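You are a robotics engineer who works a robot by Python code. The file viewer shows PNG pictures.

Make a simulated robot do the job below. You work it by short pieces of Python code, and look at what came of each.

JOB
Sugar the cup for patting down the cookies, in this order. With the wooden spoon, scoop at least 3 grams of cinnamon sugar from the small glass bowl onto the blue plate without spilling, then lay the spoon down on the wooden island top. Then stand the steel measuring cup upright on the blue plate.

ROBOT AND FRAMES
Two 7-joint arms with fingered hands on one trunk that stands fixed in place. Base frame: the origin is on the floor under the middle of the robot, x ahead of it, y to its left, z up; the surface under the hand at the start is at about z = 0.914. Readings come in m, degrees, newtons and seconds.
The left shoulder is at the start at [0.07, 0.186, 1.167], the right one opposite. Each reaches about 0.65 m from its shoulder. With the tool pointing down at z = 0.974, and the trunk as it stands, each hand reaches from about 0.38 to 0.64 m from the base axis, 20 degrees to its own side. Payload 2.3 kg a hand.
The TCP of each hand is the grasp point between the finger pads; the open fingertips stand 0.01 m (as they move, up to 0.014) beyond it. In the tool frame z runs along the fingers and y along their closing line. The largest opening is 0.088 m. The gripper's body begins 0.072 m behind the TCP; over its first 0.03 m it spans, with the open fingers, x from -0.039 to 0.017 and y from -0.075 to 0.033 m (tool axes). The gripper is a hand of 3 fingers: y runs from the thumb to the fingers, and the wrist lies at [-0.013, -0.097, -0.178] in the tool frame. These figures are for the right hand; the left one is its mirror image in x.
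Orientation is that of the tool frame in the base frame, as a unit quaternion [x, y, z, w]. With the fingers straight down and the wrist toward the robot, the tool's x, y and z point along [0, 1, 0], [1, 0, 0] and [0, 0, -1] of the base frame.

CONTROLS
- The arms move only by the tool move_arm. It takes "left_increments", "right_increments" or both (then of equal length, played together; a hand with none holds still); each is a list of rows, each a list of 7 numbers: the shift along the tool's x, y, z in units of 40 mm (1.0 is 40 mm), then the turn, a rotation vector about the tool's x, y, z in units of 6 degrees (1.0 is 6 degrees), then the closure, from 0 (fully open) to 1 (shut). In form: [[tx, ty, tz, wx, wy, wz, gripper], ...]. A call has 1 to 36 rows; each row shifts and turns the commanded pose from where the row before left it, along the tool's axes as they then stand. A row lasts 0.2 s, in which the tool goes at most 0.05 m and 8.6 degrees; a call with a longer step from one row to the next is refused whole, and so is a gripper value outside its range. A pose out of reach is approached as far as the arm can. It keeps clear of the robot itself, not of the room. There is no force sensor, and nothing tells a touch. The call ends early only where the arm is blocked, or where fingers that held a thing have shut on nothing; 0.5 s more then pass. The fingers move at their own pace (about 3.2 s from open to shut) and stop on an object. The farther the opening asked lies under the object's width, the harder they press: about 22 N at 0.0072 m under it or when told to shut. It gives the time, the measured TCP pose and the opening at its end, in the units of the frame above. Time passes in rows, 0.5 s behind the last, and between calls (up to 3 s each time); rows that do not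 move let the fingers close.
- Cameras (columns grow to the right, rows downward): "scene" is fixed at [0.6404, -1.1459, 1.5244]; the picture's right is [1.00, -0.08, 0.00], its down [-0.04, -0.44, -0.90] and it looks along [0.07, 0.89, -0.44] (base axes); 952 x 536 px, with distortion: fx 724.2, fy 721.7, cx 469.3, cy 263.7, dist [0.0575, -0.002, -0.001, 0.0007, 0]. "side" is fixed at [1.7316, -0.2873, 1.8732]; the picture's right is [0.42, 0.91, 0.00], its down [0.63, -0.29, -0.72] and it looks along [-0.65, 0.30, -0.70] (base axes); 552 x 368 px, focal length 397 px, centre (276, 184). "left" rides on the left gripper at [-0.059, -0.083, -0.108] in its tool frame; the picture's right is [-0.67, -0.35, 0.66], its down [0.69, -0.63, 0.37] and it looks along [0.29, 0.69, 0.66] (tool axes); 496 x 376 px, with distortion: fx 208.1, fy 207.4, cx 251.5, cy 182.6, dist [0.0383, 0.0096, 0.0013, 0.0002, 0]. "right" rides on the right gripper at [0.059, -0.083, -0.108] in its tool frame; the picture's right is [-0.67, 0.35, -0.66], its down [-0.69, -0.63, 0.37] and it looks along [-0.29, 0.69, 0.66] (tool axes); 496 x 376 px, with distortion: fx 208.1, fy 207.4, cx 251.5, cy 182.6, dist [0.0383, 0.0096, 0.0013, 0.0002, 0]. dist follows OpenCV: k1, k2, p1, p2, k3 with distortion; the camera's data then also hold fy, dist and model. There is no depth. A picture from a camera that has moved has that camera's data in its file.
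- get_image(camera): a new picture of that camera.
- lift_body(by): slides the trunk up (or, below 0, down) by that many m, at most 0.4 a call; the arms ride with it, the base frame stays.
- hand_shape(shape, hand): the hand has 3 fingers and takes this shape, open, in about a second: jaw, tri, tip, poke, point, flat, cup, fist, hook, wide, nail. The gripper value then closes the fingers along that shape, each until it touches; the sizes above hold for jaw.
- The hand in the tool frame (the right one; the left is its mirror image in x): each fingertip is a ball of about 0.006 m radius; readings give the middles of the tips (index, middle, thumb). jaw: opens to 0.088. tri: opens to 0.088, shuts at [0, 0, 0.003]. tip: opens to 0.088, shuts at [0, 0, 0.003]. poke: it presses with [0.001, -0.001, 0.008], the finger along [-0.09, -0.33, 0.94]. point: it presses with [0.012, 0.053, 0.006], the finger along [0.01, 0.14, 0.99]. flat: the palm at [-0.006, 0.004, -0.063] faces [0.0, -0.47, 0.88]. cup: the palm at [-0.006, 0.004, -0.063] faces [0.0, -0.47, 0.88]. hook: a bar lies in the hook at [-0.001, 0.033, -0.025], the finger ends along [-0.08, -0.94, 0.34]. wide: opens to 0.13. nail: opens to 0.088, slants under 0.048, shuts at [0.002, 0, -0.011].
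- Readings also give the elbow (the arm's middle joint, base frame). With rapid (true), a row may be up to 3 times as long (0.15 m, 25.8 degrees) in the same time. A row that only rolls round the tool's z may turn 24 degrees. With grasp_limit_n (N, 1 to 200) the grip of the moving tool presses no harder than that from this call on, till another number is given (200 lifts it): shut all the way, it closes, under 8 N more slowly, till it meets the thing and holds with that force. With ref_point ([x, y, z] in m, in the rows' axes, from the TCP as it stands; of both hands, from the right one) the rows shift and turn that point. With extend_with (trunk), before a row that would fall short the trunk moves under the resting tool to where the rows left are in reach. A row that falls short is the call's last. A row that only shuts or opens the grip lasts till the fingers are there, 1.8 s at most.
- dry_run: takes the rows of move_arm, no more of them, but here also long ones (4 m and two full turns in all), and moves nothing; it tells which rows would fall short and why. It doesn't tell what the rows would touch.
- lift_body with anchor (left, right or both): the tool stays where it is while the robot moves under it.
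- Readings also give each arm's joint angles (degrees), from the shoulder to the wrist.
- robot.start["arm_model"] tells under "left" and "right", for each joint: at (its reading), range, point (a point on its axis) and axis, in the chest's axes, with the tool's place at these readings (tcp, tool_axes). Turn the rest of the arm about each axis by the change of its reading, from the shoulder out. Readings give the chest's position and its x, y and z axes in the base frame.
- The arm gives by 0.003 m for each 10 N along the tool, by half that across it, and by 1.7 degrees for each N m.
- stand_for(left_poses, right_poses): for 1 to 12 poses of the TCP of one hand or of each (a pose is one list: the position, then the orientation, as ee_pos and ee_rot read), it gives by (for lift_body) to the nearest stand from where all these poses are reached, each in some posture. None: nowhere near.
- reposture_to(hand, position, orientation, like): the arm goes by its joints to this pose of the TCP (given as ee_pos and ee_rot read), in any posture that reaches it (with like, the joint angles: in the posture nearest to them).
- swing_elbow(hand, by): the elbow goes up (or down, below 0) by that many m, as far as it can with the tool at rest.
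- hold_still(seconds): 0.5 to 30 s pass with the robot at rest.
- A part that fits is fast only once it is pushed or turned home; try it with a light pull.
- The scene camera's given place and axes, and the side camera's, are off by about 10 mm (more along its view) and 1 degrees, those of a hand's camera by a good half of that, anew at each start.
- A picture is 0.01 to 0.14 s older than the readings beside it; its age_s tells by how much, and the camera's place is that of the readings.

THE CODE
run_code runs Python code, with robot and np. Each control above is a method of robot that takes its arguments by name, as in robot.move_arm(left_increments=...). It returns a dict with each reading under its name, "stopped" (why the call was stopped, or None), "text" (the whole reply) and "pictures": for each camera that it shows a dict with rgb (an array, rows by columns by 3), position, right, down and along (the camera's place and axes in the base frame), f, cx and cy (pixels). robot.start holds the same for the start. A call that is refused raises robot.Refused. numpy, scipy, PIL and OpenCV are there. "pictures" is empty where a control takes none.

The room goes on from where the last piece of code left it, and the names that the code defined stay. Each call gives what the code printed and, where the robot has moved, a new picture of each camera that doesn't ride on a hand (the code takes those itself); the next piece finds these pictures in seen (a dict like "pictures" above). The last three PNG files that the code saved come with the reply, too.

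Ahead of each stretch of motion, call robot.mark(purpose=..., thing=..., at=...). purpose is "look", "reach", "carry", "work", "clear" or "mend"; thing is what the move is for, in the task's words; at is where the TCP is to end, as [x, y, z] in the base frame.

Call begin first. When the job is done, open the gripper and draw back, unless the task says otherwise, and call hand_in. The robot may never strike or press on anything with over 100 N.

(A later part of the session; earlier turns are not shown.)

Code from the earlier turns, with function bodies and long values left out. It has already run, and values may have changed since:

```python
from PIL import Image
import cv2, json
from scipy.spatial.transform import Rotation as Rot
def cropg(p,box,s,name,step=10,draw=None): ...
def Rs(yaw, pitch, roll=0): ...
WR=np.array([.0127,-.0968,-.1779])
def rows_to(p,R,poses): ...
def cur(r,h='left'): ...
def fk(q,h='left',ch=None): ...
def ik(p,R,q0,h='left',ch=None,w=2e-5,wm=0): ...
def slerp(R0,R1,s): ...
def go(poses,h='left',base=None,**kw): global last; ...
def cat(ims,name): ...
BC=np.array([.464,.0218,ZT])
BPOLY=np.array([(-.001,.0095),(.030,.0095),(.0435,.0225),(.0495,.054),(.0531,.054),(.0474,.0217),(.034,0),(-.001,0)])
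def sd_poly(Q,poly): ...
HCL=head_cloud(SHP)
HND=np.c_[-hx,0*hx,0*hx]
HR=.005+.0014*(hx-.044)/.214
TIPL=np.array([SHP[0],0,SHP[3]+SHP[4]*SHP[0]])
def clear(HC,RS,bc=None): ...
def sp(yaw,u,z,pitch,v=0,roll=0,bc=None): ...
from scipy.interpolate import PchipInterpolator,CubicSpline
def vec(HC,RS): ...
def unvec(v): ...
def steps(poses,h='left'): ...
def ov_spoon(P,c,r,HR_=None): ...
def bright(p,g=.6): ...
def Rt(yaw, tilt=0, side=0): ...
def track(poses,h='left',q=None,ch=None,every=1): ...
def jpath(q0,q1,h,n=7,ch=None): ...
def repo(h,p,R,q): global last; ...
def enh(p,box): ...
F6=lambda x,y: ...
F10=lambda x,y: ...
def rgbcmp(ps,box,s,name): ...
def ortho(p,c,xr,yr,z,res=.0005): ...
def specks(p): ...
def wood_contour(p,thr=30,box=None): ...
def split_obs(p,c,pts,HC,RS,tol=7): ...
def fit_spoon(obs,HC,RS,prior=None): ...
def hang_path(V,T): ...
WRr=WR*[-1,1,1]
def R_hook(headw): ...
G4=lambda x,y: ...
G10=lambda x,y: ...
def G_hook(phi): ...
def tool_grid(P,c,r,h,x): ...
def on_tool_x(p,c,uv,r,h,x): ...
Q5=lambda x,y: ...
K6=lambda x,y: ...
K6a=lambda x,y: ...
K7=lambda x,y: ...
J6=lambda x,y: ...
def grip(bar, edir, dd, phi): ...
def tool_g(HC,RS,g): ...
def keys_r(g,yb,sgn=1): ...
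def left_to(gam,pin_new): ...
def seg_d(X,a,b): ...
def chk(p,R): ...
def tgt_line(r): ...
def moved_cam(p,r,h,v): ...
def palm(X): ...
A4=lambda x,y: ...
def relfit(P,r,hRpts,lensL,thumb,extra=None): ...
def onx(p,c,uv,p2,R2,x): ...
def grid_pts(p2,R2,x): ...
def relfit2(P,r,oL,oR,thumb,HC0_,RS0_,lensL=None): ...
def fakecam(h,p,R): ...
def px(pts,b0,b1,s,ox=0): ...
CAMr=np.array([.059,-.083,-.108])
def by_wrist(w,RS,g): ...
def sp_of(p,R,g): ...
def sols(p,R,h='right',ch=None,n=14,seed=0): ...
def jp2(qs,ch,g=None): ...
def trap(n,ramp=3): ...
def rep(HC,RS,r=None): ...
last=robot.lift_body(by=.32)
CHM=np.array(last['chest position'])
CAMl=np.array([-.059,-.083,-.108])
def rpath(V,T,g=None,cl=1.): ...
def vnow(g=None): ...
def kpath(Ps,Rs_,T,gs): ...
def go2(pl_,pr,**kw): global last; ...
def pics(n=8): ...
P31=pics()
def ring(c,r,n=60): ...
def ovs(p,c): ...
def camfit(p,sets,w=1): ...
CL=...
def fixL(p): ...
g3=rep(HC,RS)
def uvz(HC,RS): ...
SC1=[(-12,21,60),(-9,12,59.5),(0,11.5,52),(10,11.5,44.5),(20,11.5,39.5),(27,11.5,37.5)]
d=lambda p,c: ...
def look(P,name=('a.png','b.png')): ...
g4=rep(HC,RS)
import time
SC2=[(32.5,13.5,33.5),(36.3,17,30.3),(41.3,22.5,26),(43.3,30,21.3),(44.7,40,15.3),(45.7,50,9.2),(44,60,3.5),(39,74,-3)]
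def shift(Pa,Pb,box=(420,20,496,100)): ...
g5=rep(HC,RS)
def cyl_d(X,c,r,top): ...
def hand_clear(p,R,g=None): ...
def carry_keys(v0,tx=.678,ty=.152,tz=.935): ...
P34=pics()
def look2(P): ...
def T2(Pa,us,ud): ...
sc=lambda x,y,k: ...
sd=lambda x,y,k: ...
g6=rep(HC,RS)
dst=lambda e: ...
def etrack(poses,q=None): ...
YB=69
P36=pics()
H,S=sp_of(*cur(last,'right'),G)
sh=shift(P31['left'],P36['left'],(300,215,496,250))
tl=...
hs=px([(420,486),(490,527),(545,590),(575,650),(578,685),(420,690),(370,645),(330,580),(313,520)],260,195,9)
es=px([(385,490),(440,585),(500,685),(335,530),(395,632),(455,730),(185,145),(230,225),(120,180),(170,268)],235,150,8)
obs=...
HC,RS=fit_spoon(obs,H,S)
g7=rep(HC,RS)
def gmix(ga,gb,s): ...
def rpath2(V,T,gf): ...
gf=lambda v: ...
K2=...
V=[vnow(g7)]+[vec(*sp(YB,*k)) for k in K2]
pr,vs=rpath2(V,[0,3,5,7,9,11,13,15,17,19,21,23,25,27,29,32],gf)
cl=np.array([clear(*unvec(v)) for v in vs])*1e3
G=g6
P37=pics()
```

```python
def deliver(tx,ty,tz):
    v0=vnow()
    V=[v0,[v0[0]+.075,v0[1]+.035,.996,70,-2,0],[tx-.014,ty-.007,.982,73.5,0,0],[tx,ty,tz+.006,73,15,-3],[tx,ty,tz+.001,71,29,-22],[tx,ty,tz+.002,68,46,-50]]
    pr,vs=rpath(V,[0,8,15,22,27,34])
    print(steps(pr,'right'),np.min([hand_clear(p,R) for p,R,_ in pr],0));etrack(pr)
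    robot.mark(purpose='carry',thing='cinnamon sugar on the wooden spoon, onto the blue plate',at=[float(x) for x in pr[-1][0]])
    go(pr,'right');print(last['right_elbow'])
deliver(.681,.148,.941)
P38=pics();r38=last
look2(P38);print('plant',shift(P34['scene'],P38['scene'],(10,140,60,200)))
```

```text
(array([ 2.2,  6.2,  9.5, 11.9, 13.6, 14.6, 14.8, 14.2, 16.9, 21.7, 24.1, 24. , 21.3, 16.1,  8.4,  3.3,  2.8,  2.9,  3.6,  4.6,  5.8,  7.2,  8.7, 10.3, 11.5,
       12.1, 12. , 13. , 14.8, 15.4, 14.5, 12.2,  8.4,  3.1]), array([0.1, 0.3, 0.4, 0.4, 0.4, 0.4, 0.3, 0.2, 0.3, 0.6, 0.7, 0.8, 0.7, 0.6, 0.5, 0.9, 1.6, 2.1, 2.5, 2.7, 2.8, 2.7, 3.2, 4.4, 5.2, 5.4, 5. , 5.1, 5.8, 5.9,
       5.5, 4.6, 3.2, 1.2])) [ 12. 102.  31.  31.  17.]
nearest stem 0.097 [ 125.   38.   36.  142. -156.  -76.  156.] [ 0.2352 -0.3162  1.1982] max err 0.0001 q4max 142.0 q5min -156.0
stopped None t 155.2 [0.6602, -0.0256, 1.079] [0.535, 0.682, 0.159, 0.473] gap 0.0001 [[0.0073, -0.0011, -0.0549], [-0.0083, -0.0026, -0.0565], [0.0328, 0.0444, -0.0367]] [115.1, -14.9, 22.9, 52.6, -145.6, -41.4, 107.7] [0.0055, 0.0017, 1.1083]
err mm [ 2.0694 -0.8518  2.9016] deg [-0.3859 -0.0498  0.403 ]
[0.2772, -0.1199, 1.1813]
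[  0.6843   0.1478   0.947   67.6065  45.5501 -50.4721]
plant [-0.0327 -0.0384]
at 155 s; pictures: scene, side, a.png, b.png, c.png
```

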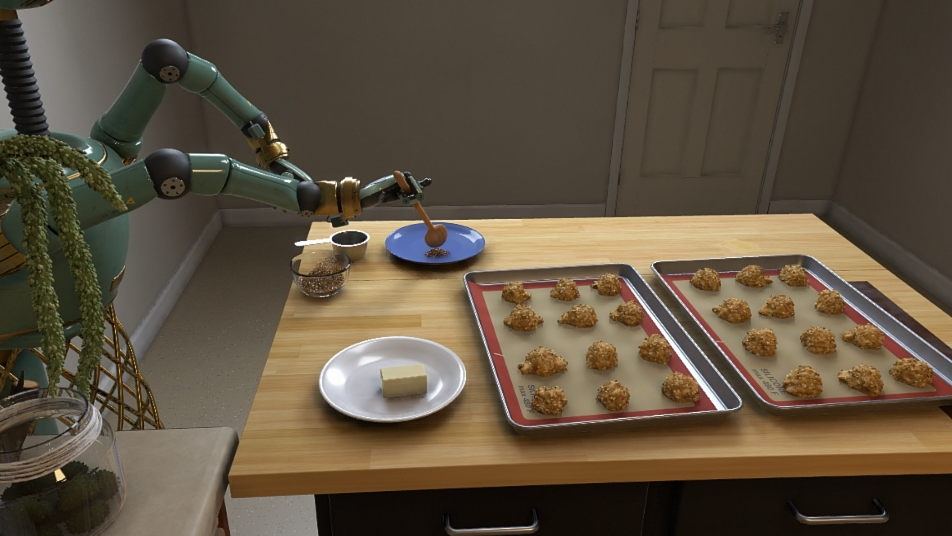

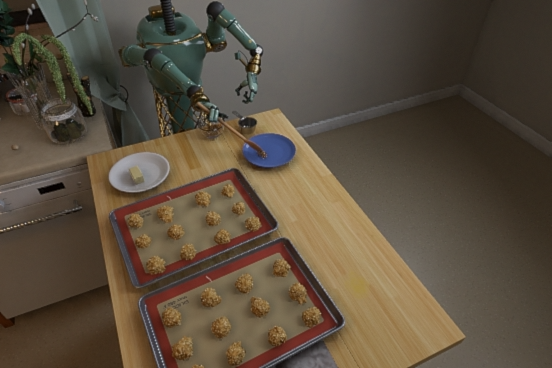

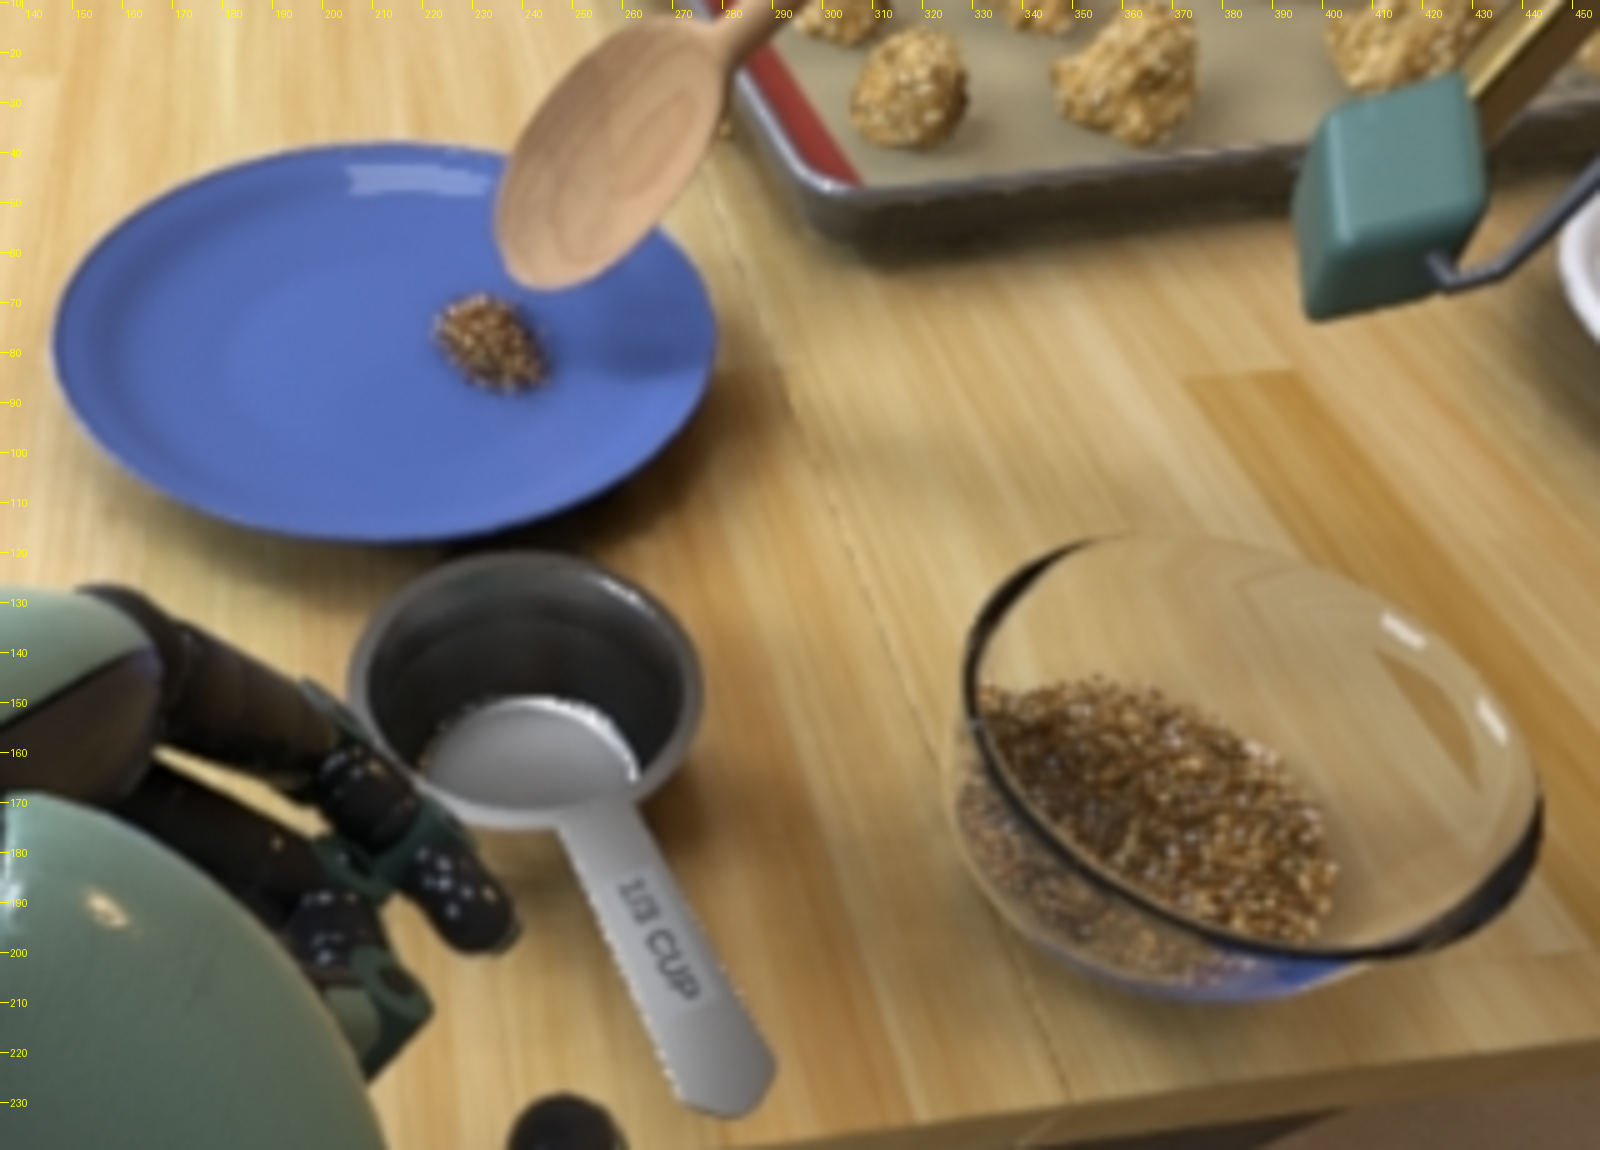

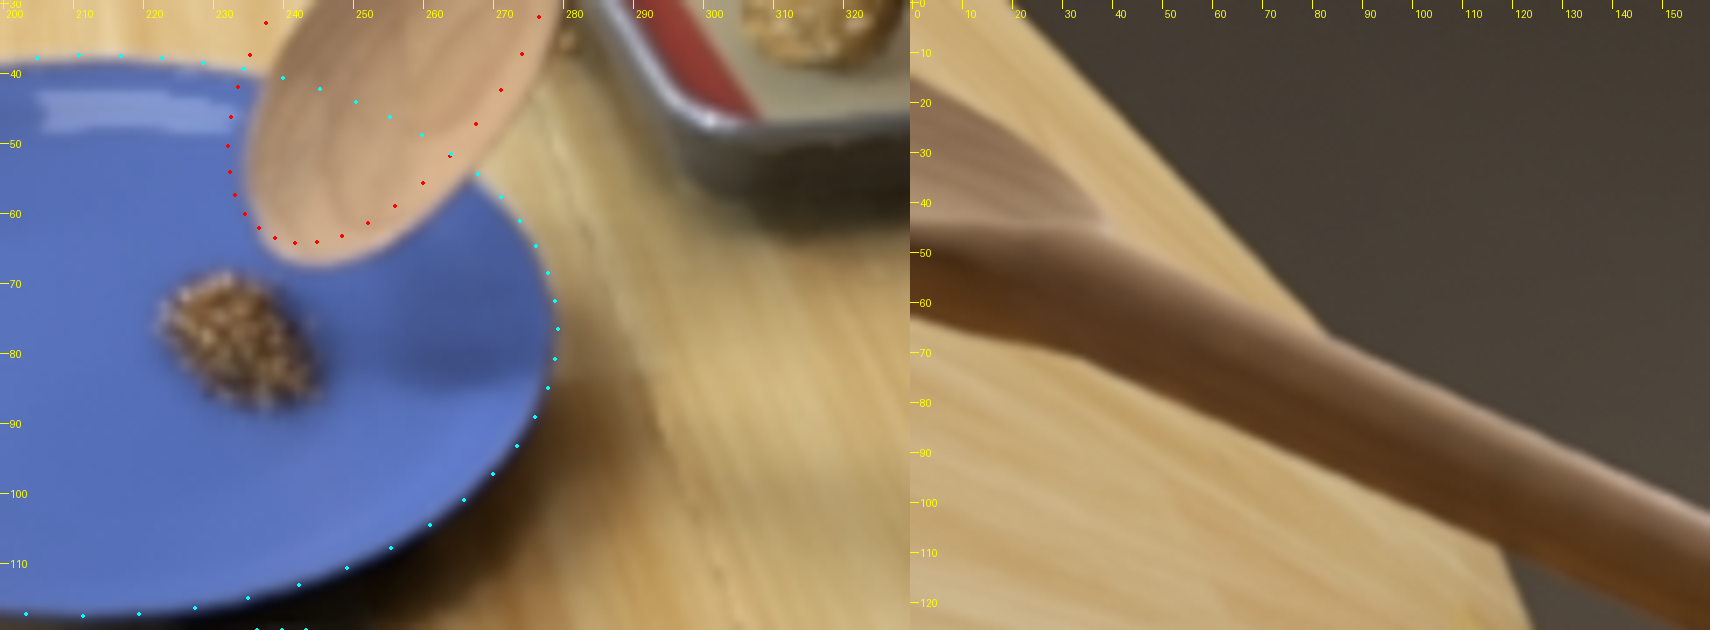

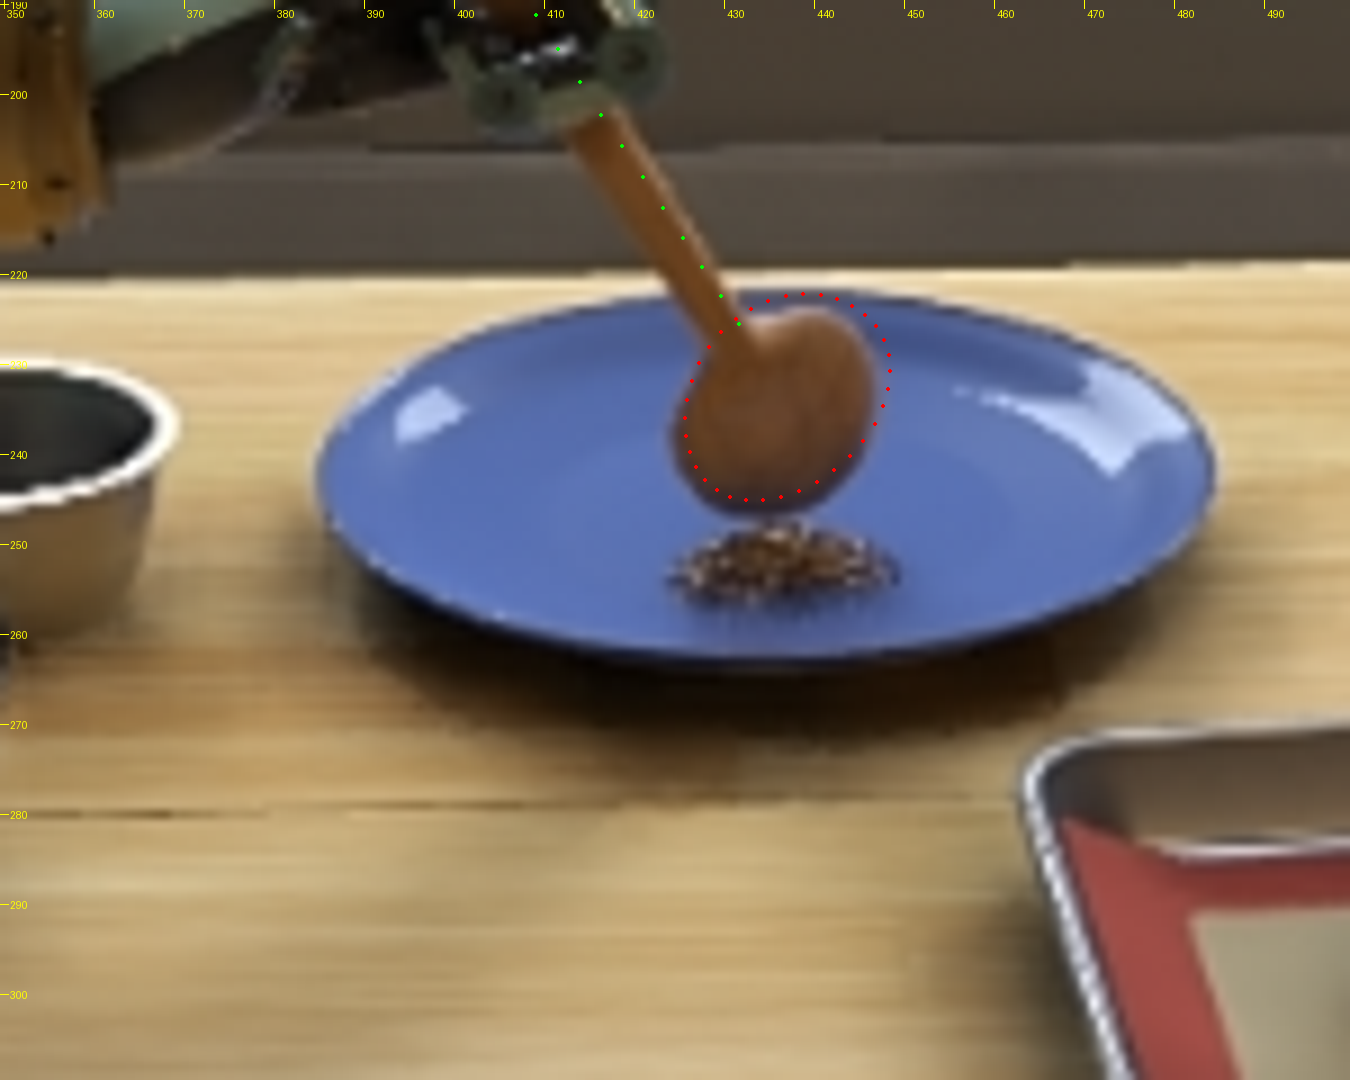

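```python
gx=np.arange(-52,52.1,1.3);GX,GY=np.meshgrid(gx,gx,indexing='ij');CELL=1.3;GR=np.hypot(GX,GY)
FL=np.interp(GR,[0,30,43.5,49.5,50],[9.5,9.5,22.5,54,200])
from scipy.ndimage import map_coordinates
def spoon_surf(v):
    H,S=unvec(v);H=(H-BC)*1e3;A=np.linalg.inv(S[:2,:2]);zz=np.full(GX.shape,1.)
    for k in range(3):
        dx=GX-H[0]-S[0,2]*zz;dy=GY-H[1]-S[1,2]*zz;x=A[0,0]*dx+A[0,1]*dy;y=A[1,0]*dx+A[1,1]*dy
        r2=(x/43.3)**2+(y/(24.2*(1+.0787*np.clip(x/43.3,-1,1))))**2;zz=2.5+.029*np.clip(x,-43,43)-5*np.clip(1-r2,0,1)
    return r2<1,H[2]+S[2,0]*x+S[2,1]*y+S[2,2]*zz,np.stack([x,y,zz],-1)
NB=[(1,0),(-1,0),(0,1),(0,-1),(1,1),(-1,-1),(1,-1),(-1,1)]
def relax(b,d,Mk,St,n,mu=.75):
    for it in range(n):
        for i,j in NB:
            top=np.where(Mk,St+d,FL+b);av=np.where(Mk,d,b)
            fl=np.clip((top-np.roll(top,(-i,-j),(0,1))-mu*CELL*np.hypot(i,j))*.45,0,av);dv=np.roll(fl,(i,j),(0,1))-fl
            d=d+dv*Mk;b=b+dv*~Mk
    return b,d
def sim(b,vs,k=.8,sub=3):
    b=b.copy();d=0*b;vs=np.array(vs);tt=np.arange(0,len(vs)-.99,1/sub);vs=np.array([np.interp(tt,range(len(vs)),vs[:,i]) for i in range(6)]).T;Lp=None
    for v in vs:
        Mk,St,L=spoon_surf(v);H,S=unvec(v)
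        if Lp is not None and d.sum()>0:
            m=d>0;X=Lp[m]@S.T+(H-BC)*1e3;kk=k if cut.sum()>3 else 1
            fi=np.clip((GX[m]+(X[:,0]-GX[m])*kk-gx[0])/CELL,0,len(gx)-1.01);fj=np.clip((GY[m]+(X[:,1]-GY[m])*kk-gx[0])/CELL,0,len(gx)-1.01);i0=fi.astype(int);j0=fj.astype(int);nd=0*d
            for a in(0,1):
                for c in(0,1): np.add.at(nd,(i0+a,j0+c),d[m]*abs(1-a-(fi-i0))*abs(1-c-(fj-j0)))
            d=nd
        b=b+d*~Mk;d=d*Mk
        cut=np.where(Mk,np.clip(FL+b-(St-1),0,b),0);b-=cut;d+=cut
        b,d=relax(b,d,Mk,St,5);Lp=L
        if v[4]<8:break
    b,_=relax(b,0*b,Mk&False,St,40)
    return b,d.sum()*CELL**2/1e3
b0=np.clip(18.5-FL,0,None);print(b0.sum()*CELL**2/1e3)
def keysv(K): # yaw,u,z,pitch,v,roll
    V=[vec(*sp(*k)) for k in K];return [V[0]]+rpath(V,np.arange(len(V))*2)[1]
t0=time.time()
for k in(.5,.8):
    b1,y1=sim(b0,keysv([(78,*a) for a in SC1+SC2]),k);b2,y2=sim(b1,keysv([(69,*a) for a in K2]),k);print(k,y1,y2,time.time()-t0)
def hm(b): return Image.fromarray(cv2.applyColorMap(np.clip((np.where(b>.1,FL+b,9)-9)*12,0,255).astype(np.uint8).T[::-1],cv2.COLORMAP_JET)[...,::-1]).resize((480,480))
cat([hm(b0),hm(b1),hm(b2)],'a.png')
cat([cropg(bright(P38['left'],.75),(318,135,412,212),10,None,step=10),cropg(bright(P38['scene'],.75),(288,245,352,300),14,None,step=10)],'b.png')
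```

```text
34.19937286967122
0.5 5.501436704790726 2.033407255488739 0.4330306053161621
0.8 2.757239669608872 1.5398770135800004 0.8652007579803467
at 155 s; pictures: a.png, b.png
```

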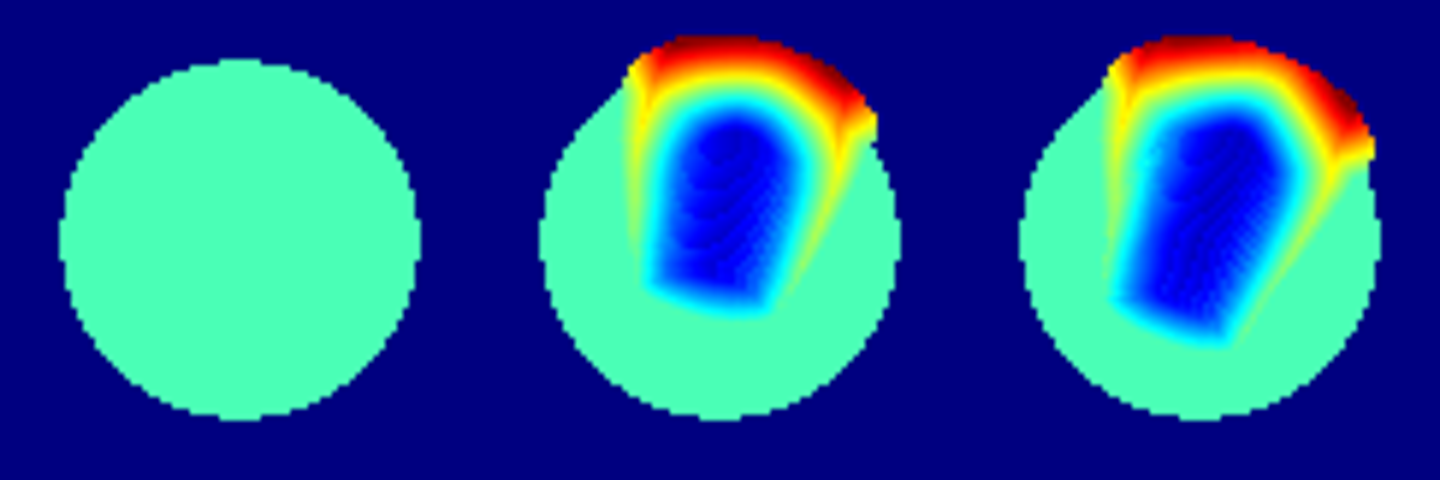

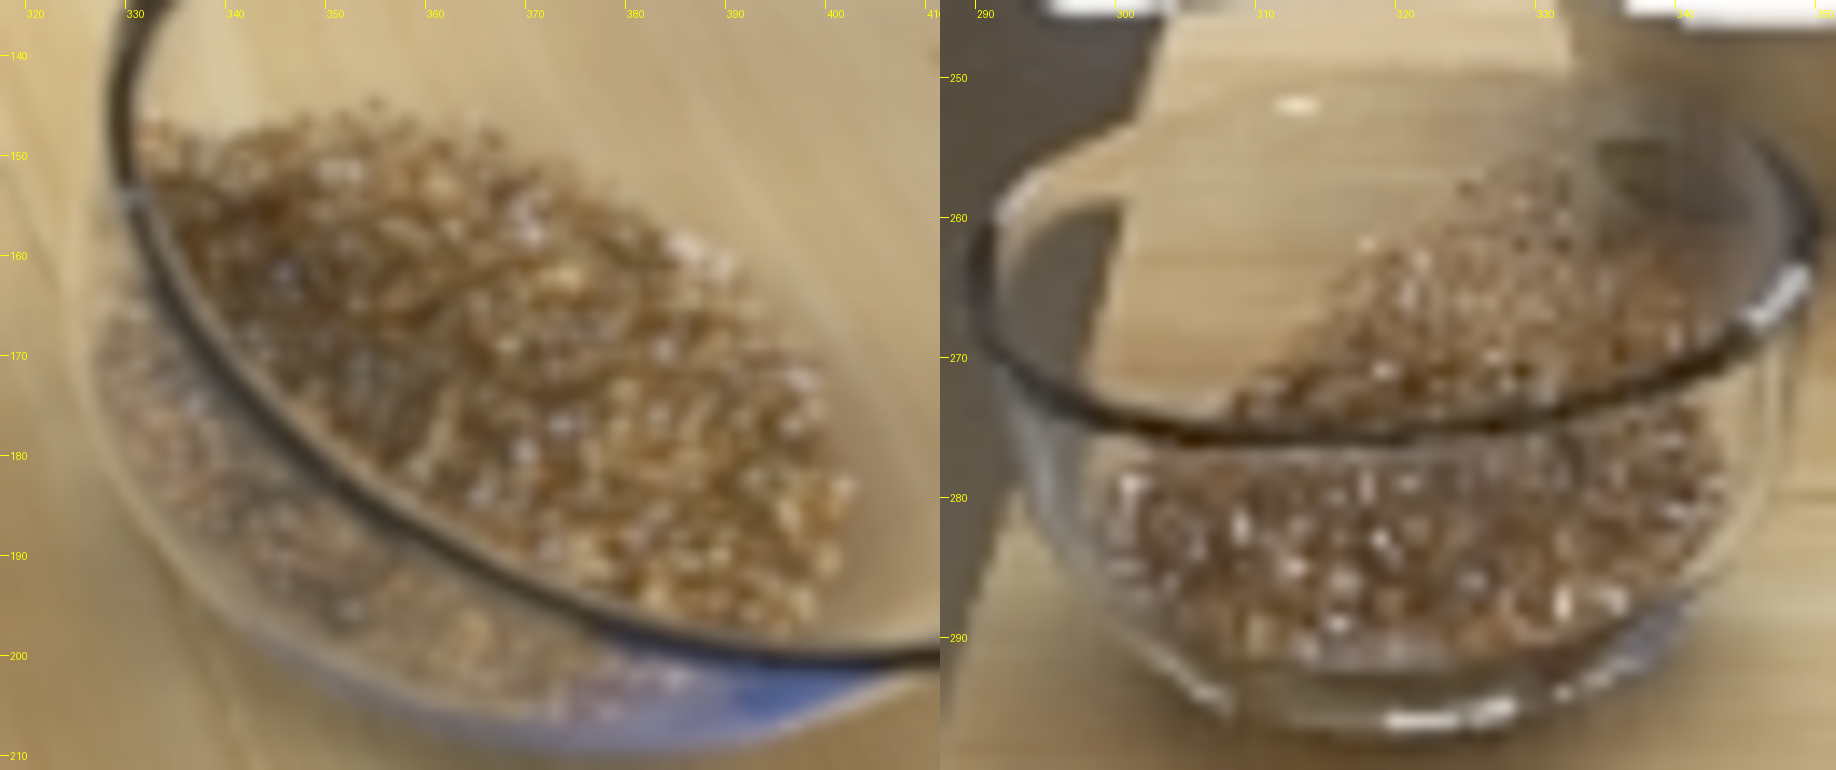

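```python
qq=np.array([140,20,40,120,-115,-65,105.])
for k in[(-9,12,59.5),(10,11.5,44.5),(28,11.5,36.7),(42,22.5,26),(46,40,15),(44,61,4)]:
    s=''
    for yw in(40,50,60,69,80,90,100,110):
        p,R=tool_g(*sp(yw,*k),G);q,e=ik(p,R,qq,'right',ch=CHM,w=1e-4,wm=2e-4);pts=fk(q,'right',CHM)[2]
        s+=' | %d: st %.0f wx %.0f q4 %.0f'%(yw,dst(pts[3])*1e3,pts[5][0]*1e3,q[3])
    print(k[2],s)
BP=BPOLY*1e3;HL=np.r_[HCL[:288:2],HND]*1e3;nh=144;isF=np.r_[HL[:nh,0]>15,np.zeros(len(HND),bool)];rad=np.r_[np.zeros(nh),np.broadcast_to(HR,len(HND))*1e3]
rr_,zz_=np.meshgrid(np.arange(0,120,.25),np.arange(-10,120,.25),indexing='ij');SDG=sd_poly(np.c_[rr_.ravel(),zz_.ravel()]/1e3,BPOLY).reshape(rr_.shape)*1e3
def clr(u,z,pt,v,rl):
    S=Rs(0,pt,rl);X=(HL-TIPL*1e3)@S.T+[u,v,z];s=map_coordinates(SDG,[np.hypot(X[:,0],X[:,1])*4,(X[:,2]+10)*4],order=1,mode='nearest')-rad
    return s[isF].min(),s[~isF].min()
def minpitch(u,z,v,rl,m=3.,hi=72):
    pt=hi
    while pt>0 and clr(u,z,pt,v,rl)[1]<m and pt>hi-25: pt-=3
    if clr(u,z,pt,v,rl)[1]<m: return None
    for st in(3,1,.3):
        while pt-st>0 and clr(u,z,pt-st,v,rl)[1]>=m: pt-=st
    return pt
def stroke(y0,y1,u0,v0,v1,be,r0,r1):
    c,s=np.cos(np.radians(be)),np.sin(np.radians(be));K=[]
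    A,B,C=np.array([u0,v0]),np.array([(u0+26*c)/2,v1]),26*np.array([c,s])
    for t in np.linspace(0,1,6):
        u,v=A*(1-t)*(1-2*t)+4*B*t*(1-t)+C*t*(2*t-1);rl=r0+(r1-r0)*t;z=11.5
        for it in range(2):
            pt=minpitch(u,z,v,rl)
            if pt is None: return None
            z+=1.3-clr(u,z,pt,v,rl)[0]
        if t==0: K.append((y0,u-1,z+13,pt,v,rl))
        K.append((y0+(y1-y0)*t,u,z,pt,v,rl))
    for z,r,f in[(14,31,1),(17.5,35,1),(23,40,1),(30,42,.85),(40,44,.55),(50,45,.25)]:
        c,s=np.cos(np.radians(be*f)),np.sin(np.radians(be*f));rl=r1*f*f;z=max(z,K[-1][2]+1)
        for it in range(3):
            pt=minpitch(r*c,z,r*s,rl,hi=K[-1][3]+6)
            if pt is None: return None
            r+=clr(r*c,z,pt,r*s,rl)[0]-1.2
        K.append((69+(y1-69)*f,r*c,z,pt,r*s,rl))
    return K+[(69+(y1-69)*.07,44.5,61,4,0,0),(69,40,77,0,0,0)]
b1,_=sim(b0,keysv([(78,*a) for a in SC1+SC2]),.87);b2,y=sim(b1,keysv([(69,*a) for a in K2]),.87);print(_,y)
t0=time.time()
for a in[(69,69,-15,0,0,0,0,0),(69,69,-8,-12,-18,-30,0,0),(69,69,-8,12,18,30,0,0),(69,69,-8,-12,-18,0,0,0),(69,69,-8,12,18,0,0,0),(95,90,-12,-5,0,20,0,0),(45,50,-12,5,0,-20,0,0),(69,85,-8,12,18,25,0,0),(69,55,-8,-12,-18,-25,0,0),(69,69,-8,-12,-18,-30,15,15),(69,69,-8,-12,-18,-30,-15,-15)]:
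    K=stroke(*a);print(a,None if K is None else (round(sim(b2,keysv(K),.87)[1],2),np.round([k[3] for k in K])))
print(time.time()-t0)
```

```text
59.5  | 40: st 302 wx 304 q4 83 | 50: st 277 wx 298 q4 93 | 60: st 256 wx 297 q4 100 | 69: st 237 wx 300 q4 105 | 80: st 216 wx 310 q4 108 | 90: st 199 wx 324 q4 108 | 100: st 185 wx 341 q4 105 | 110: st 176 wx 363 q4 100
44.5  | 40: st 282 wx 265 q4 105 | 50: st 256 wx 265 q4 113 | 60: st 228 wx 272 q4 119 | 69: st 204 wx 282 q4 121 | 80: st 178 wx 301 q4 121 | 90: st 159 wx 324 q4 117 | 100: st 148 wx 350 q4 109 | 110: st 147 wx 380 q4 100
36.7  | 40: st 282 wx 254 q4 111 | 50: st 252 wx 256 q4 120 | 60: st 219 wx 265 q4 125 | 69: st 190 wx 277 q4 126 | 80: st 160 wx 299 q4 124 | 90: st 142 wx 324 q4 119 | 100: st 132 wx 353 q4 111 | 110: st 137 wx 385 q4 100
26  | 40: st 282 wx 236 q4 120 | 50: st 243 wx 241 q4 128 | 60: st 199 wx 252 q4 133 | 69: st 162 wx 269 q4 133 | 80: st 129 wx 295 q4 129 | 90: st 113 wx 324 q4 121 | 100: st 108 wx 357 q4 111 | 110: st 118 wx 394 q4 98
15  | 40: st 218 wx 218 q4 128 | 50: st 227 wx 223 q4 137 | 60: st 167 wx 239 q4 140 | 69: st 124 wx 259 q4 139 | 80: st 98 wx 290 q4 132 | 90: st 91 wx 324 q4 122 | 100: st 88 wx 362 q4 109 | 110: st 102 wx 403 q4 93
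4  | 40: st 185 wx 224 q4 133 | 50: st 158 wx 208 q4 142 | 60: st 138 wx 231 q4 143 | 69: st 94 wx 250 q4 142 | 80: st 82 wx 286 q4 133 | 90: st 81 wx 324 q4 121 | 100: st 76 wx 366 q4 106 | 110: st 90 wx 411 q4 88
2.347749048936514 1.4392432597675386
(69, 69, -15, 0, 0, 0, 0, 0) (np.float64(0.55), array([64., 64., 56., 49., 44., 39., 37., 33., 30., 26., 22., 16., 10.,  4.,  0.]))
(69, 69, -8, -12, -18, -30, 0, 0) None
(69, 69, -8, 12, 18, 30, 0, 0) None
(69, 69, -8, -12, -18, 0, 0, 0) (np.float64(1.37), array([66., 66., 68., 65., 51., 40., 37., 33., 30., 26., 22., 16., 10.,  4.,  0.]))
(69, 69, -8, 12, 18, 0, 0, 0) (np.float64(1.39), array([66., 66., 68., 65., 51., 40., 37., 33., 30., 26., 22., 16., 10.,  4.,  0.]))
(95, 90, -12, -5, 0, 20, 0, 0) (np.float64(1.09), array([63., 63., 56., 49., 44., 39., 38., 35., 32., 28., 23., 16.,  9.,  4.,  0.]))
(45, 50, -12, 5, 0, -20, 0, 0) (np.float64(1.06), array([63., 63., 56., 49., 44., 39., 38., 35., 32., 28., 23., 16.,  9.,  4.,  0.]))
(69, 85, -8, 12, 18, 25, 0, 0) (np.float64(1.35), array([66., 66., 66., 63., 55., 45., 39., 36., 33., 28., 23., 16., 10.,  4.,  0.]))
(69, 55, -8, -12, -18, -25, 0, 0) (np.float64(1.32), array([66., 66., 66., 63., 55., 45., 39., 36., 33., 28., 23., 16., 10.,  4.,  0.]))
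(69, 69, -8, -12, -18, -30, 15, 15) None
(69, 69, -8, -12, -18, -30, -15, -15) None
1.7166147232055664
at 155 s; pictures: none, as the robot has not moved
```

```python
from functools import lru_cache
@lru_cache(None)
def floorkey(u,v,rl):
    z=11.5
    for it in range(3):
        pt=minpitch(u,z,v,rl,hi=84)
        if pt is None: return None
        z+=1.3-clr(u,z,pt,v,rl)[0]
    return (u,z,pt,v,rl)
def gather(pts,yw=69,up=True):
    K=[]
    for a in pts:
        k=floorkey(a[0],a[1],a[2] if len(a)>2 else 0)
        if k is None: return None
        K.append((a[3] if len(a)>3 else yw,*k))
    f=lambda k,dz:(k[0],k[1],k[2]+dz,*k[3:])
    return [f(K[0],14)]+K+([f(K[-1],22)] if up else [])
LIFT=[(69,*a,0,0) for a in K2[6:]]
def sim2(b,K,k=.87):
    b_,y=sim(b,keysv(K),k);return b_,y
for u in(-26,-22,-16,-8,0,8,16,22):print(u,[None if floorkey(u,v,0) is None else round(floorkey(u,v,0)[2]) for v in(0,6,12,16,19,21)])
def simall(b,Ks):
    K=sum(Ks,[]);return sim2(b,K)
Rg=gather([(-20,-8),(-12,-16),(0,-18),(9,-13),(14,-5)]);Lg=gather([(-20,8),(-12,16),(0,18),(9,13),(14,5)])
Ls=gather([(-20,8),(-12,16),(0,17),(10,10),(20,3)],up=False);Cs=gather([(-8,0),(0,0),(10,0),(20,0)],up=False);Cl=gather([(-25,0),(-16,0),(-8,0),(0,0),(10,0),(20,0)],up=False)
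ims=[]
for n,Ks in[('long',[Cl,LIFT]),('Ls',[Ls,LIFT]),('R+Ls',[Rg,Ls,LIFT]),('R+C',[Rg,Cl,LIFT]),('R+L+C',[Rg,Lg,Cs,LIFT]),('R+L+Cl',[Rg,Lg,Cl,LIFT])]:
    if any(k is None for k in Ks): print(n,'x');continue
    b,y=simall(b2,Ks);b_,y2=simall(b,[Cl,LIFT]);print(n,round(y,2),'next',round(y2,2));ims.append(hm(b).resize((300,300)))
cat(ims,'a.png')
```

```text
-26 [76, 81, None, None, None, 68]
-22 [72, 76, None, None, None, 65]
-16 [64, 68, 76, None, None, None]
-8 [57, 60, 66, 74, None, None]
0 [51, 52, 57, 64, 74, None]
8 [45, 46, 50, 55, 64, None]
16 [40, 41, 43, 47, 54, None]
22 [39, 39, 39, 41, 46, None]
long 1.35 next 0.74
Ls 1.57 next 1.35
R+Ls 1.96 next 1.6
R+C 1.83 next 0.9
R+L+C 1.95 next 1.41
R+L+Cl 2.36 next 1.09
at 155 s; pictures: a.png
```

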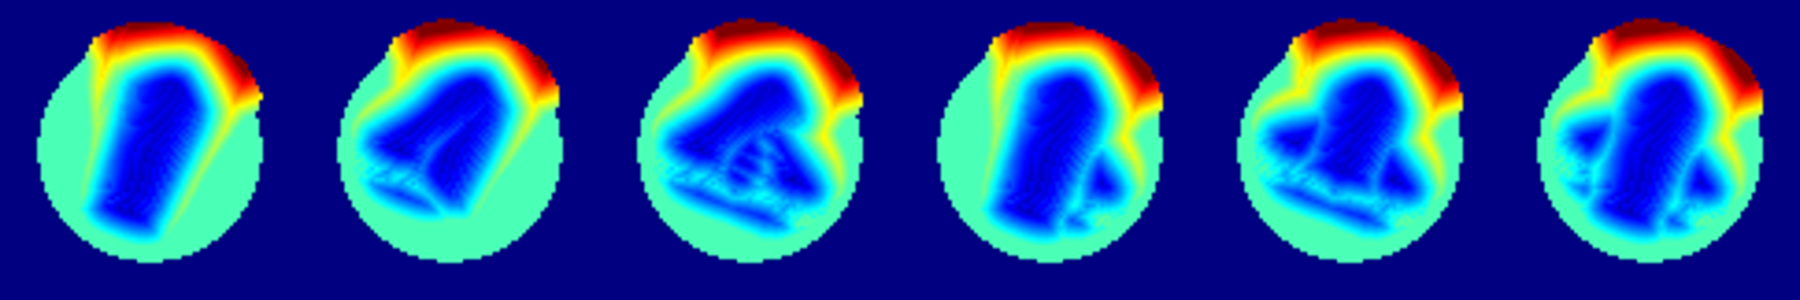

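```python
def fitkey(yw,u,v,z,rl):
    for it in range(4):
        pt=minpitch(u,z,v,rl,hi=78)
        if pt is None: return None
        c=clr(u,z,pt,v,rl)[0]
        if c>1.1: return (yw,u,z,pt,v,rl)
        r=np.hypot(u,v);n=(0,1) if r<27 else ((.7,.7) if z<22 else (1,.15))
        u,v=np.array([u,v])*(1-n[0]*(1.4-c)/max(r,1));z+=n[1]*(1.4-c)
    return None
def mkstroke(x):
    # floor keys A,B,C (u,v); wall bearings; rolls; yaws
    ys=np.clip([x[14],x[15]],[45,52],[100,88]);rl=np.clip(x[10:14],-30,30);P_=[]
    for i in range(3):
        a=np.array(x[2*i:2*i+2]);a*=min(1,30/np.linalg.norm(a));P_.append([ys[0]+(ys[1]-ys[0])*i/3,a[0],a[1],11.3,rl[0]+(rl[1]-rl[0])*i/2])
    for (z,r,f,ro),be in zip([(13.5,32.5,1,rl[2]),(22,41,1,rl[3]),(33,44,.7,rl[3]*.6),(46,46,.3,rl[3]*.2)],np.clip(x[6:10],-40,40)):
        P_.append([69+(ys[1]-69)*f,r*np.cos(np.radians(be)),r*np.sin(np.radians(be)),z,ro])
    f=PchipInterpolator(range(7),np.array(P_));K=[]
    for t in np.arange(0,6.1,.5):
        k=fitkey(*f(t))
        if k is None: return None
        K.append(k)
    k=K[0];return [(k[0],k[1],k[2]+13,*k[3:])]+K+[(69,44,60,4,0,0)]
def score(x,b):
    K=mkstroke(x)
    if K is None: return -1
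    A=np.array(K);rough=np.abs(np.diff(A[:,[0,3,5]],axis=0)).sum()
    return sim(b,keysv(K),.9,sub=2)[1]-.003*max(0,rough-90)
SIG=np.array([4,4,5,5,4,6,10,10,10,10,8,8,8,8,10,10.])
def cem(x,b,T,sig=SIG,seed=0):
    rs=np.random.RandomState(seed);t0=time.time();x=np.array(x,float);sig=sig.copy();best=(score(x,b),x)
    while time.time()-t0<T:
        Xs=x+rs.randn(24,len(x))*sig;f=np.array([score(a,b) for a in Xs]);o=np.argsort(-f)[:6]
        if f[o[0]]>best[0]:best=(f[o[0]],Xs[o[0]])
        sig=.75*sig+.25*np.sqrt(((Xs[o]-x)**2).mean(0));x=Xs[o].mean(0)
    return best,x,sig
OUT=[]
for x0 in([-12,-12,2,-16,18,-12,-15,-10,0,0,0,0,0,0,69,65],[-12,12,2,16,18,12,15,10,0,0,0,0,0,0,69,75]):
    o=cem(x0,b2,45);OUT.append(o);print(round(o[0][0],2),np.round(o[0][1]));print(np.round(mkstroke(o[0][1])).astype(int).tolist())
```

```text
2.09 [-26.   2. -13. -11.  17. -18.  -8. -16.  -9. -16.   4.  10.  -2.   1.  47.  66.]
[[47, -26, 24, 77, 2, 4], [47, -26, 11, 77, 2, 4], [50, -21, 11, 76, -5, 5], [53, -13, 11, 73, -11, 7], [57, 2, 11, 63, -15, 9], [60, 17, 11, 52, -18, 10], [64, 26, 12, 38, -11, 4], [66, 32, 14, 34, -5, -2], [66, 35, 18, 31, -8, -1], [66, 39, 22, 28, -11, 1], [67, 41, 27, 24, -9, 1], [67, 43, 33, 20, -7, 0], [68, 44, 39, 16, -8, 0], [68, 44, 46, 12, -13, 0], [69, 44, 60, 4, 0, 0]]
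2.21 [-25.   6. -10.  16.  19.  18.  17.  10.  12.  12.   8.  10.  13.  -8.  88.  72.]
[[88, -25, 24, 76, 6, 8], [88, -25, 11, 76, 6, 8], [85, -19, 11, 76, 12, 9], [82, -10, 11, 71, 16, 9], [80, 5, 11, 57, 18, 10], [77, 19, 12, 44, 18, 10], [74, 26, 12, 38, 14, 12], [72, 31, 14, 35, 9, 13], [72, 35, 18, 31, 8, 3], [72, 40, 22, 27, 7, -8], [71, 42, 27, 24, 8, -6], [71, 43, 33, 20, 9, -5], [70, 44, 39, 16, 9, -3], [70, 45, 46, 12, 10, -2], [69, 44, 60, 4, 0, 0]]
at 155 s; pictures: none, as the robot has not moved
```

```python
def arc(Pf,Pw,yend=69):
    P_=[[y,u,v,11.3,r] for y,u,v,r in Pf]+[[y,rr*np.cos(np.radians(b)),rr*np.sin(np.radians(b)),z,r] for y,z,rr,b,r in Pw]
    K=[fitkey(*p) for p in P_];K=[(k[0],k[1],k[2],k[3]+(1.5 if k[3]>42 else .3),k[4],k[5]) for k in K];k=K[0]
    return [(k[0],k[1]+1,k[2]+10,*k[3:])]+K+[(yend,44.5,61,4,0,0),(yend,40,77,0,0,0)]
KR=arc([(62,-23,0,0),(62,-13,-11,4),(64,2,-16,6),(66,16,-17,6),(68,26,-12,3)],[(69,14,32.8,-15,0),(69,17.5,37,-13,0),(69,22.5,41.5,-12,0),(69,30,44,-10,0),(69,40,45.5,-7,0),(69,50,46.5,-3,0)])
KL=arc([(80,-23,4,0),(78,-11,13,3),(76,4,17,5),(74,17,17,5),(72,26,13,5)],[(71,14,32.8,16,4),(71,17.5,37,13,2),(70,22.5,41.5,10,0),(70,30,44,8,0),(70,40,45.5,5,0),(69.5,50,46.5,2,0)])
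print(np.round(KR,1));print(np.round(KL,1))
b3,y3=sim2(b2,KR);b4,y4=sim2(b3,KL);print(y3,y4)
def gf(v):
    dx=np.interp(v[4],[40,59],[2,0]);dz=np.interp(v[4],[0,37,59],[1,2,0])
    return g7[0]+g7[1]@np.array([dx,.4*dx,dz])/1e3,g7[1]
top=vec(*sp(64,-17,38,70))
V=[vnow(g7),[.64,.135,.978,68,48,-42],[.53,.07,.994,67,56,-16],vec(*sp(65,-9,66,65)),top]
pr,vs=rpath(V,[0,3,8,12,15],g7);print(steps(pr,'right'),min(min(clear(*unvec(v))) for v in vs))
pr2,vs2=rpath2([top]+[vec(*sp(*k)) for k in KR],[0,3,5,8,11,14,17,19,21,23,25,27,29,31,34],gf)
print(np.round(np.array([clear(*unvec(v)) for v in vs2]).T*1e3,1));etrack(pr+pr2)
pL,RL=cur(last,'left');LP=np.array([pL+RL@CAMl,pL+RL@WR,pL+RL@[0,-.05,-.04],pL+RL@[0,-.03,-.11],last['left_elbow'],(np.array(last['left_elbow'])+pL+RL@WR)/2])
print('to left arm',min(np.linalg.norm(LP-(p+R@c),axis=1).min() for p,R,_ in pr+pr2 for c in(CAMr,WRr)))
print(robot.dry_run(right_increments=rows_to(*cur(last,'right'),(pr+pr2)[::2]))['text'][:200])
robot.mark(purpose='carry',thing='wooden spoon to the small glass bowl',at=[float(x) for x in pr[-1][0]])
go(pr,'right');G=g7
P39=pics();r39=last
look(P39)
```

```text
[[ 62.  -22.   21.3  74.2   0.    0. ]
 [ 62.  -23.   11.3  74.2   0.    0. ]
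 [ 62.  -13.   11.3  73.9 -11.    4. ]
 [ 64.    2.   11.3  65.2 -16.    6. ]
 [ 66.   16.   11.3  51.5 -17.    6. ]
 [ 68.   25.7  11.6  38.3 -11.9   3. ]
 [ 69.   31.2  14.5  34.3  -8.4   0. ]
 [ 69.   35.4  18.2  31.   -8.2   0. ]
 [ 69.   40.1  22.6  27.   -8.5   0. ]
 [ 69.   42.5  30.1  22.3  -7.5   0. ]
 [ 69.   45.2  40.   16.   -5.5   0. ]
 [ 69.   46.4  50.   10.   -2.4   0. ]
 [ 69.   44.5  61.    4.    0.    0. ]
 [ 69.   40.   77.    0.    0.    0. ]]
[[ 80.  -22.   21.3  76.2   4.    0. ]
 [ 80.  -23.   11.3  76.2   4.    0. ]
 [ 78.  -11.   11.3  71.2  13.    3. ]
 [ 76.    4.   11.3  60.2  17.    5. ]
 [ 74.   17.   11.3  47.2  17.    5. ]
 [ 72.   25.6  11.8  38.3  12.8   5. ]
 [ 71.   31.1  14.5  34.3   8.9   4. ]
 [ 71.   35.4  18.2  31.    8.2   2. ]
 [ 70.   40.5  22.6  27.    7.1   0. ]
 [ 70.   42.9  30.1  22.    6.    0. ]
 [ 70.   45.3  40.   16.    4.    0. ]
 [ 69.5  46.5  50.   10.    1.6   0. ]
 [ 69.   44.5  61.    4.    0.    0. ]
 [ 69.   40.   77.    0.    0.    0. ]]
2.0088450611109736 2.1723035153775325
(array([10.7, 23.7, 24.3, 23.8, 28.2, 30.3, 29.7, 26.5, 26.6, 27.3, 21.1,  8.6,  5.3,  8.8,  4.7]), array([1.5, 3.5, 4.1, 4.7, 5.6, 6.1, 6.1, 5.5, 5.8, 6.2, 5.2, 3. , 2.2, 2. , 0.9])) 0.015834668567196643
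[[15.  12.6 10.5  5.3  1.6  1.6  1.6  1.6  1.5  1.5  1.5  1.4  1.3  1.3  1.2  1.3  1.4  1.3  1.4  1.4  1.4  1.1  1.3  1.6  1.4  1.2  1.1  1.3  2.2  4.1  8.
  14.3 21.  24.1]
 [14.2 10.3  7.2  4.6  3.3  4.6  4.4  3.8  3.6  3.6  3.7  3.5  3.2  3.7  4.5  4.6  3.8  3.3  3.7  3.8  3.9  3.8  3.5  3.6  3.8  3.8  3.8  3.8  3.9  3.8  4.8
   8.2 12.3 14.2]]
nearest stem 0.112 [ 131.   33.   29.  143. -157.  -71.  164.] [ 0.2326 -0.3     1.2216] max err 0.0001 q4max 143.0 q5min -157.0
to left arm 0.13360837300310874
every row is in reach
right fingertips at the last pose, as now bent (base frame): [[0.385, -0.15, 0.993], [0.379, -0.163, 0.988], [0.439, -0.143, 1.0]]
stopped None t 159.3 [0.4091, -0.1028, 1.1356] [0.738, 0.538, -0.257, 0.315] gap 0.0001 [[0.0073, -0.0011, -0.0549], [-0.0083, -0.0026, -0.0565], [0.0328, 0.0444, -0.0367]] [153.1, -12.8, 47.4, 82.3, -73.7, -94.6, 61.7] [0.0054, 0.0011, 1.1085]
err mm [-1.4942 -0.3949  1.4681] deg [ 0.1698 -0.1205 -0.4304]
uvz [-18.4908   4.3147  39.0181] [65.2185 70.2387  1.1433] left cam moved [2.2 0.7 0.3]
at 159 s; pictures: scene, side, a.png, b.png
```

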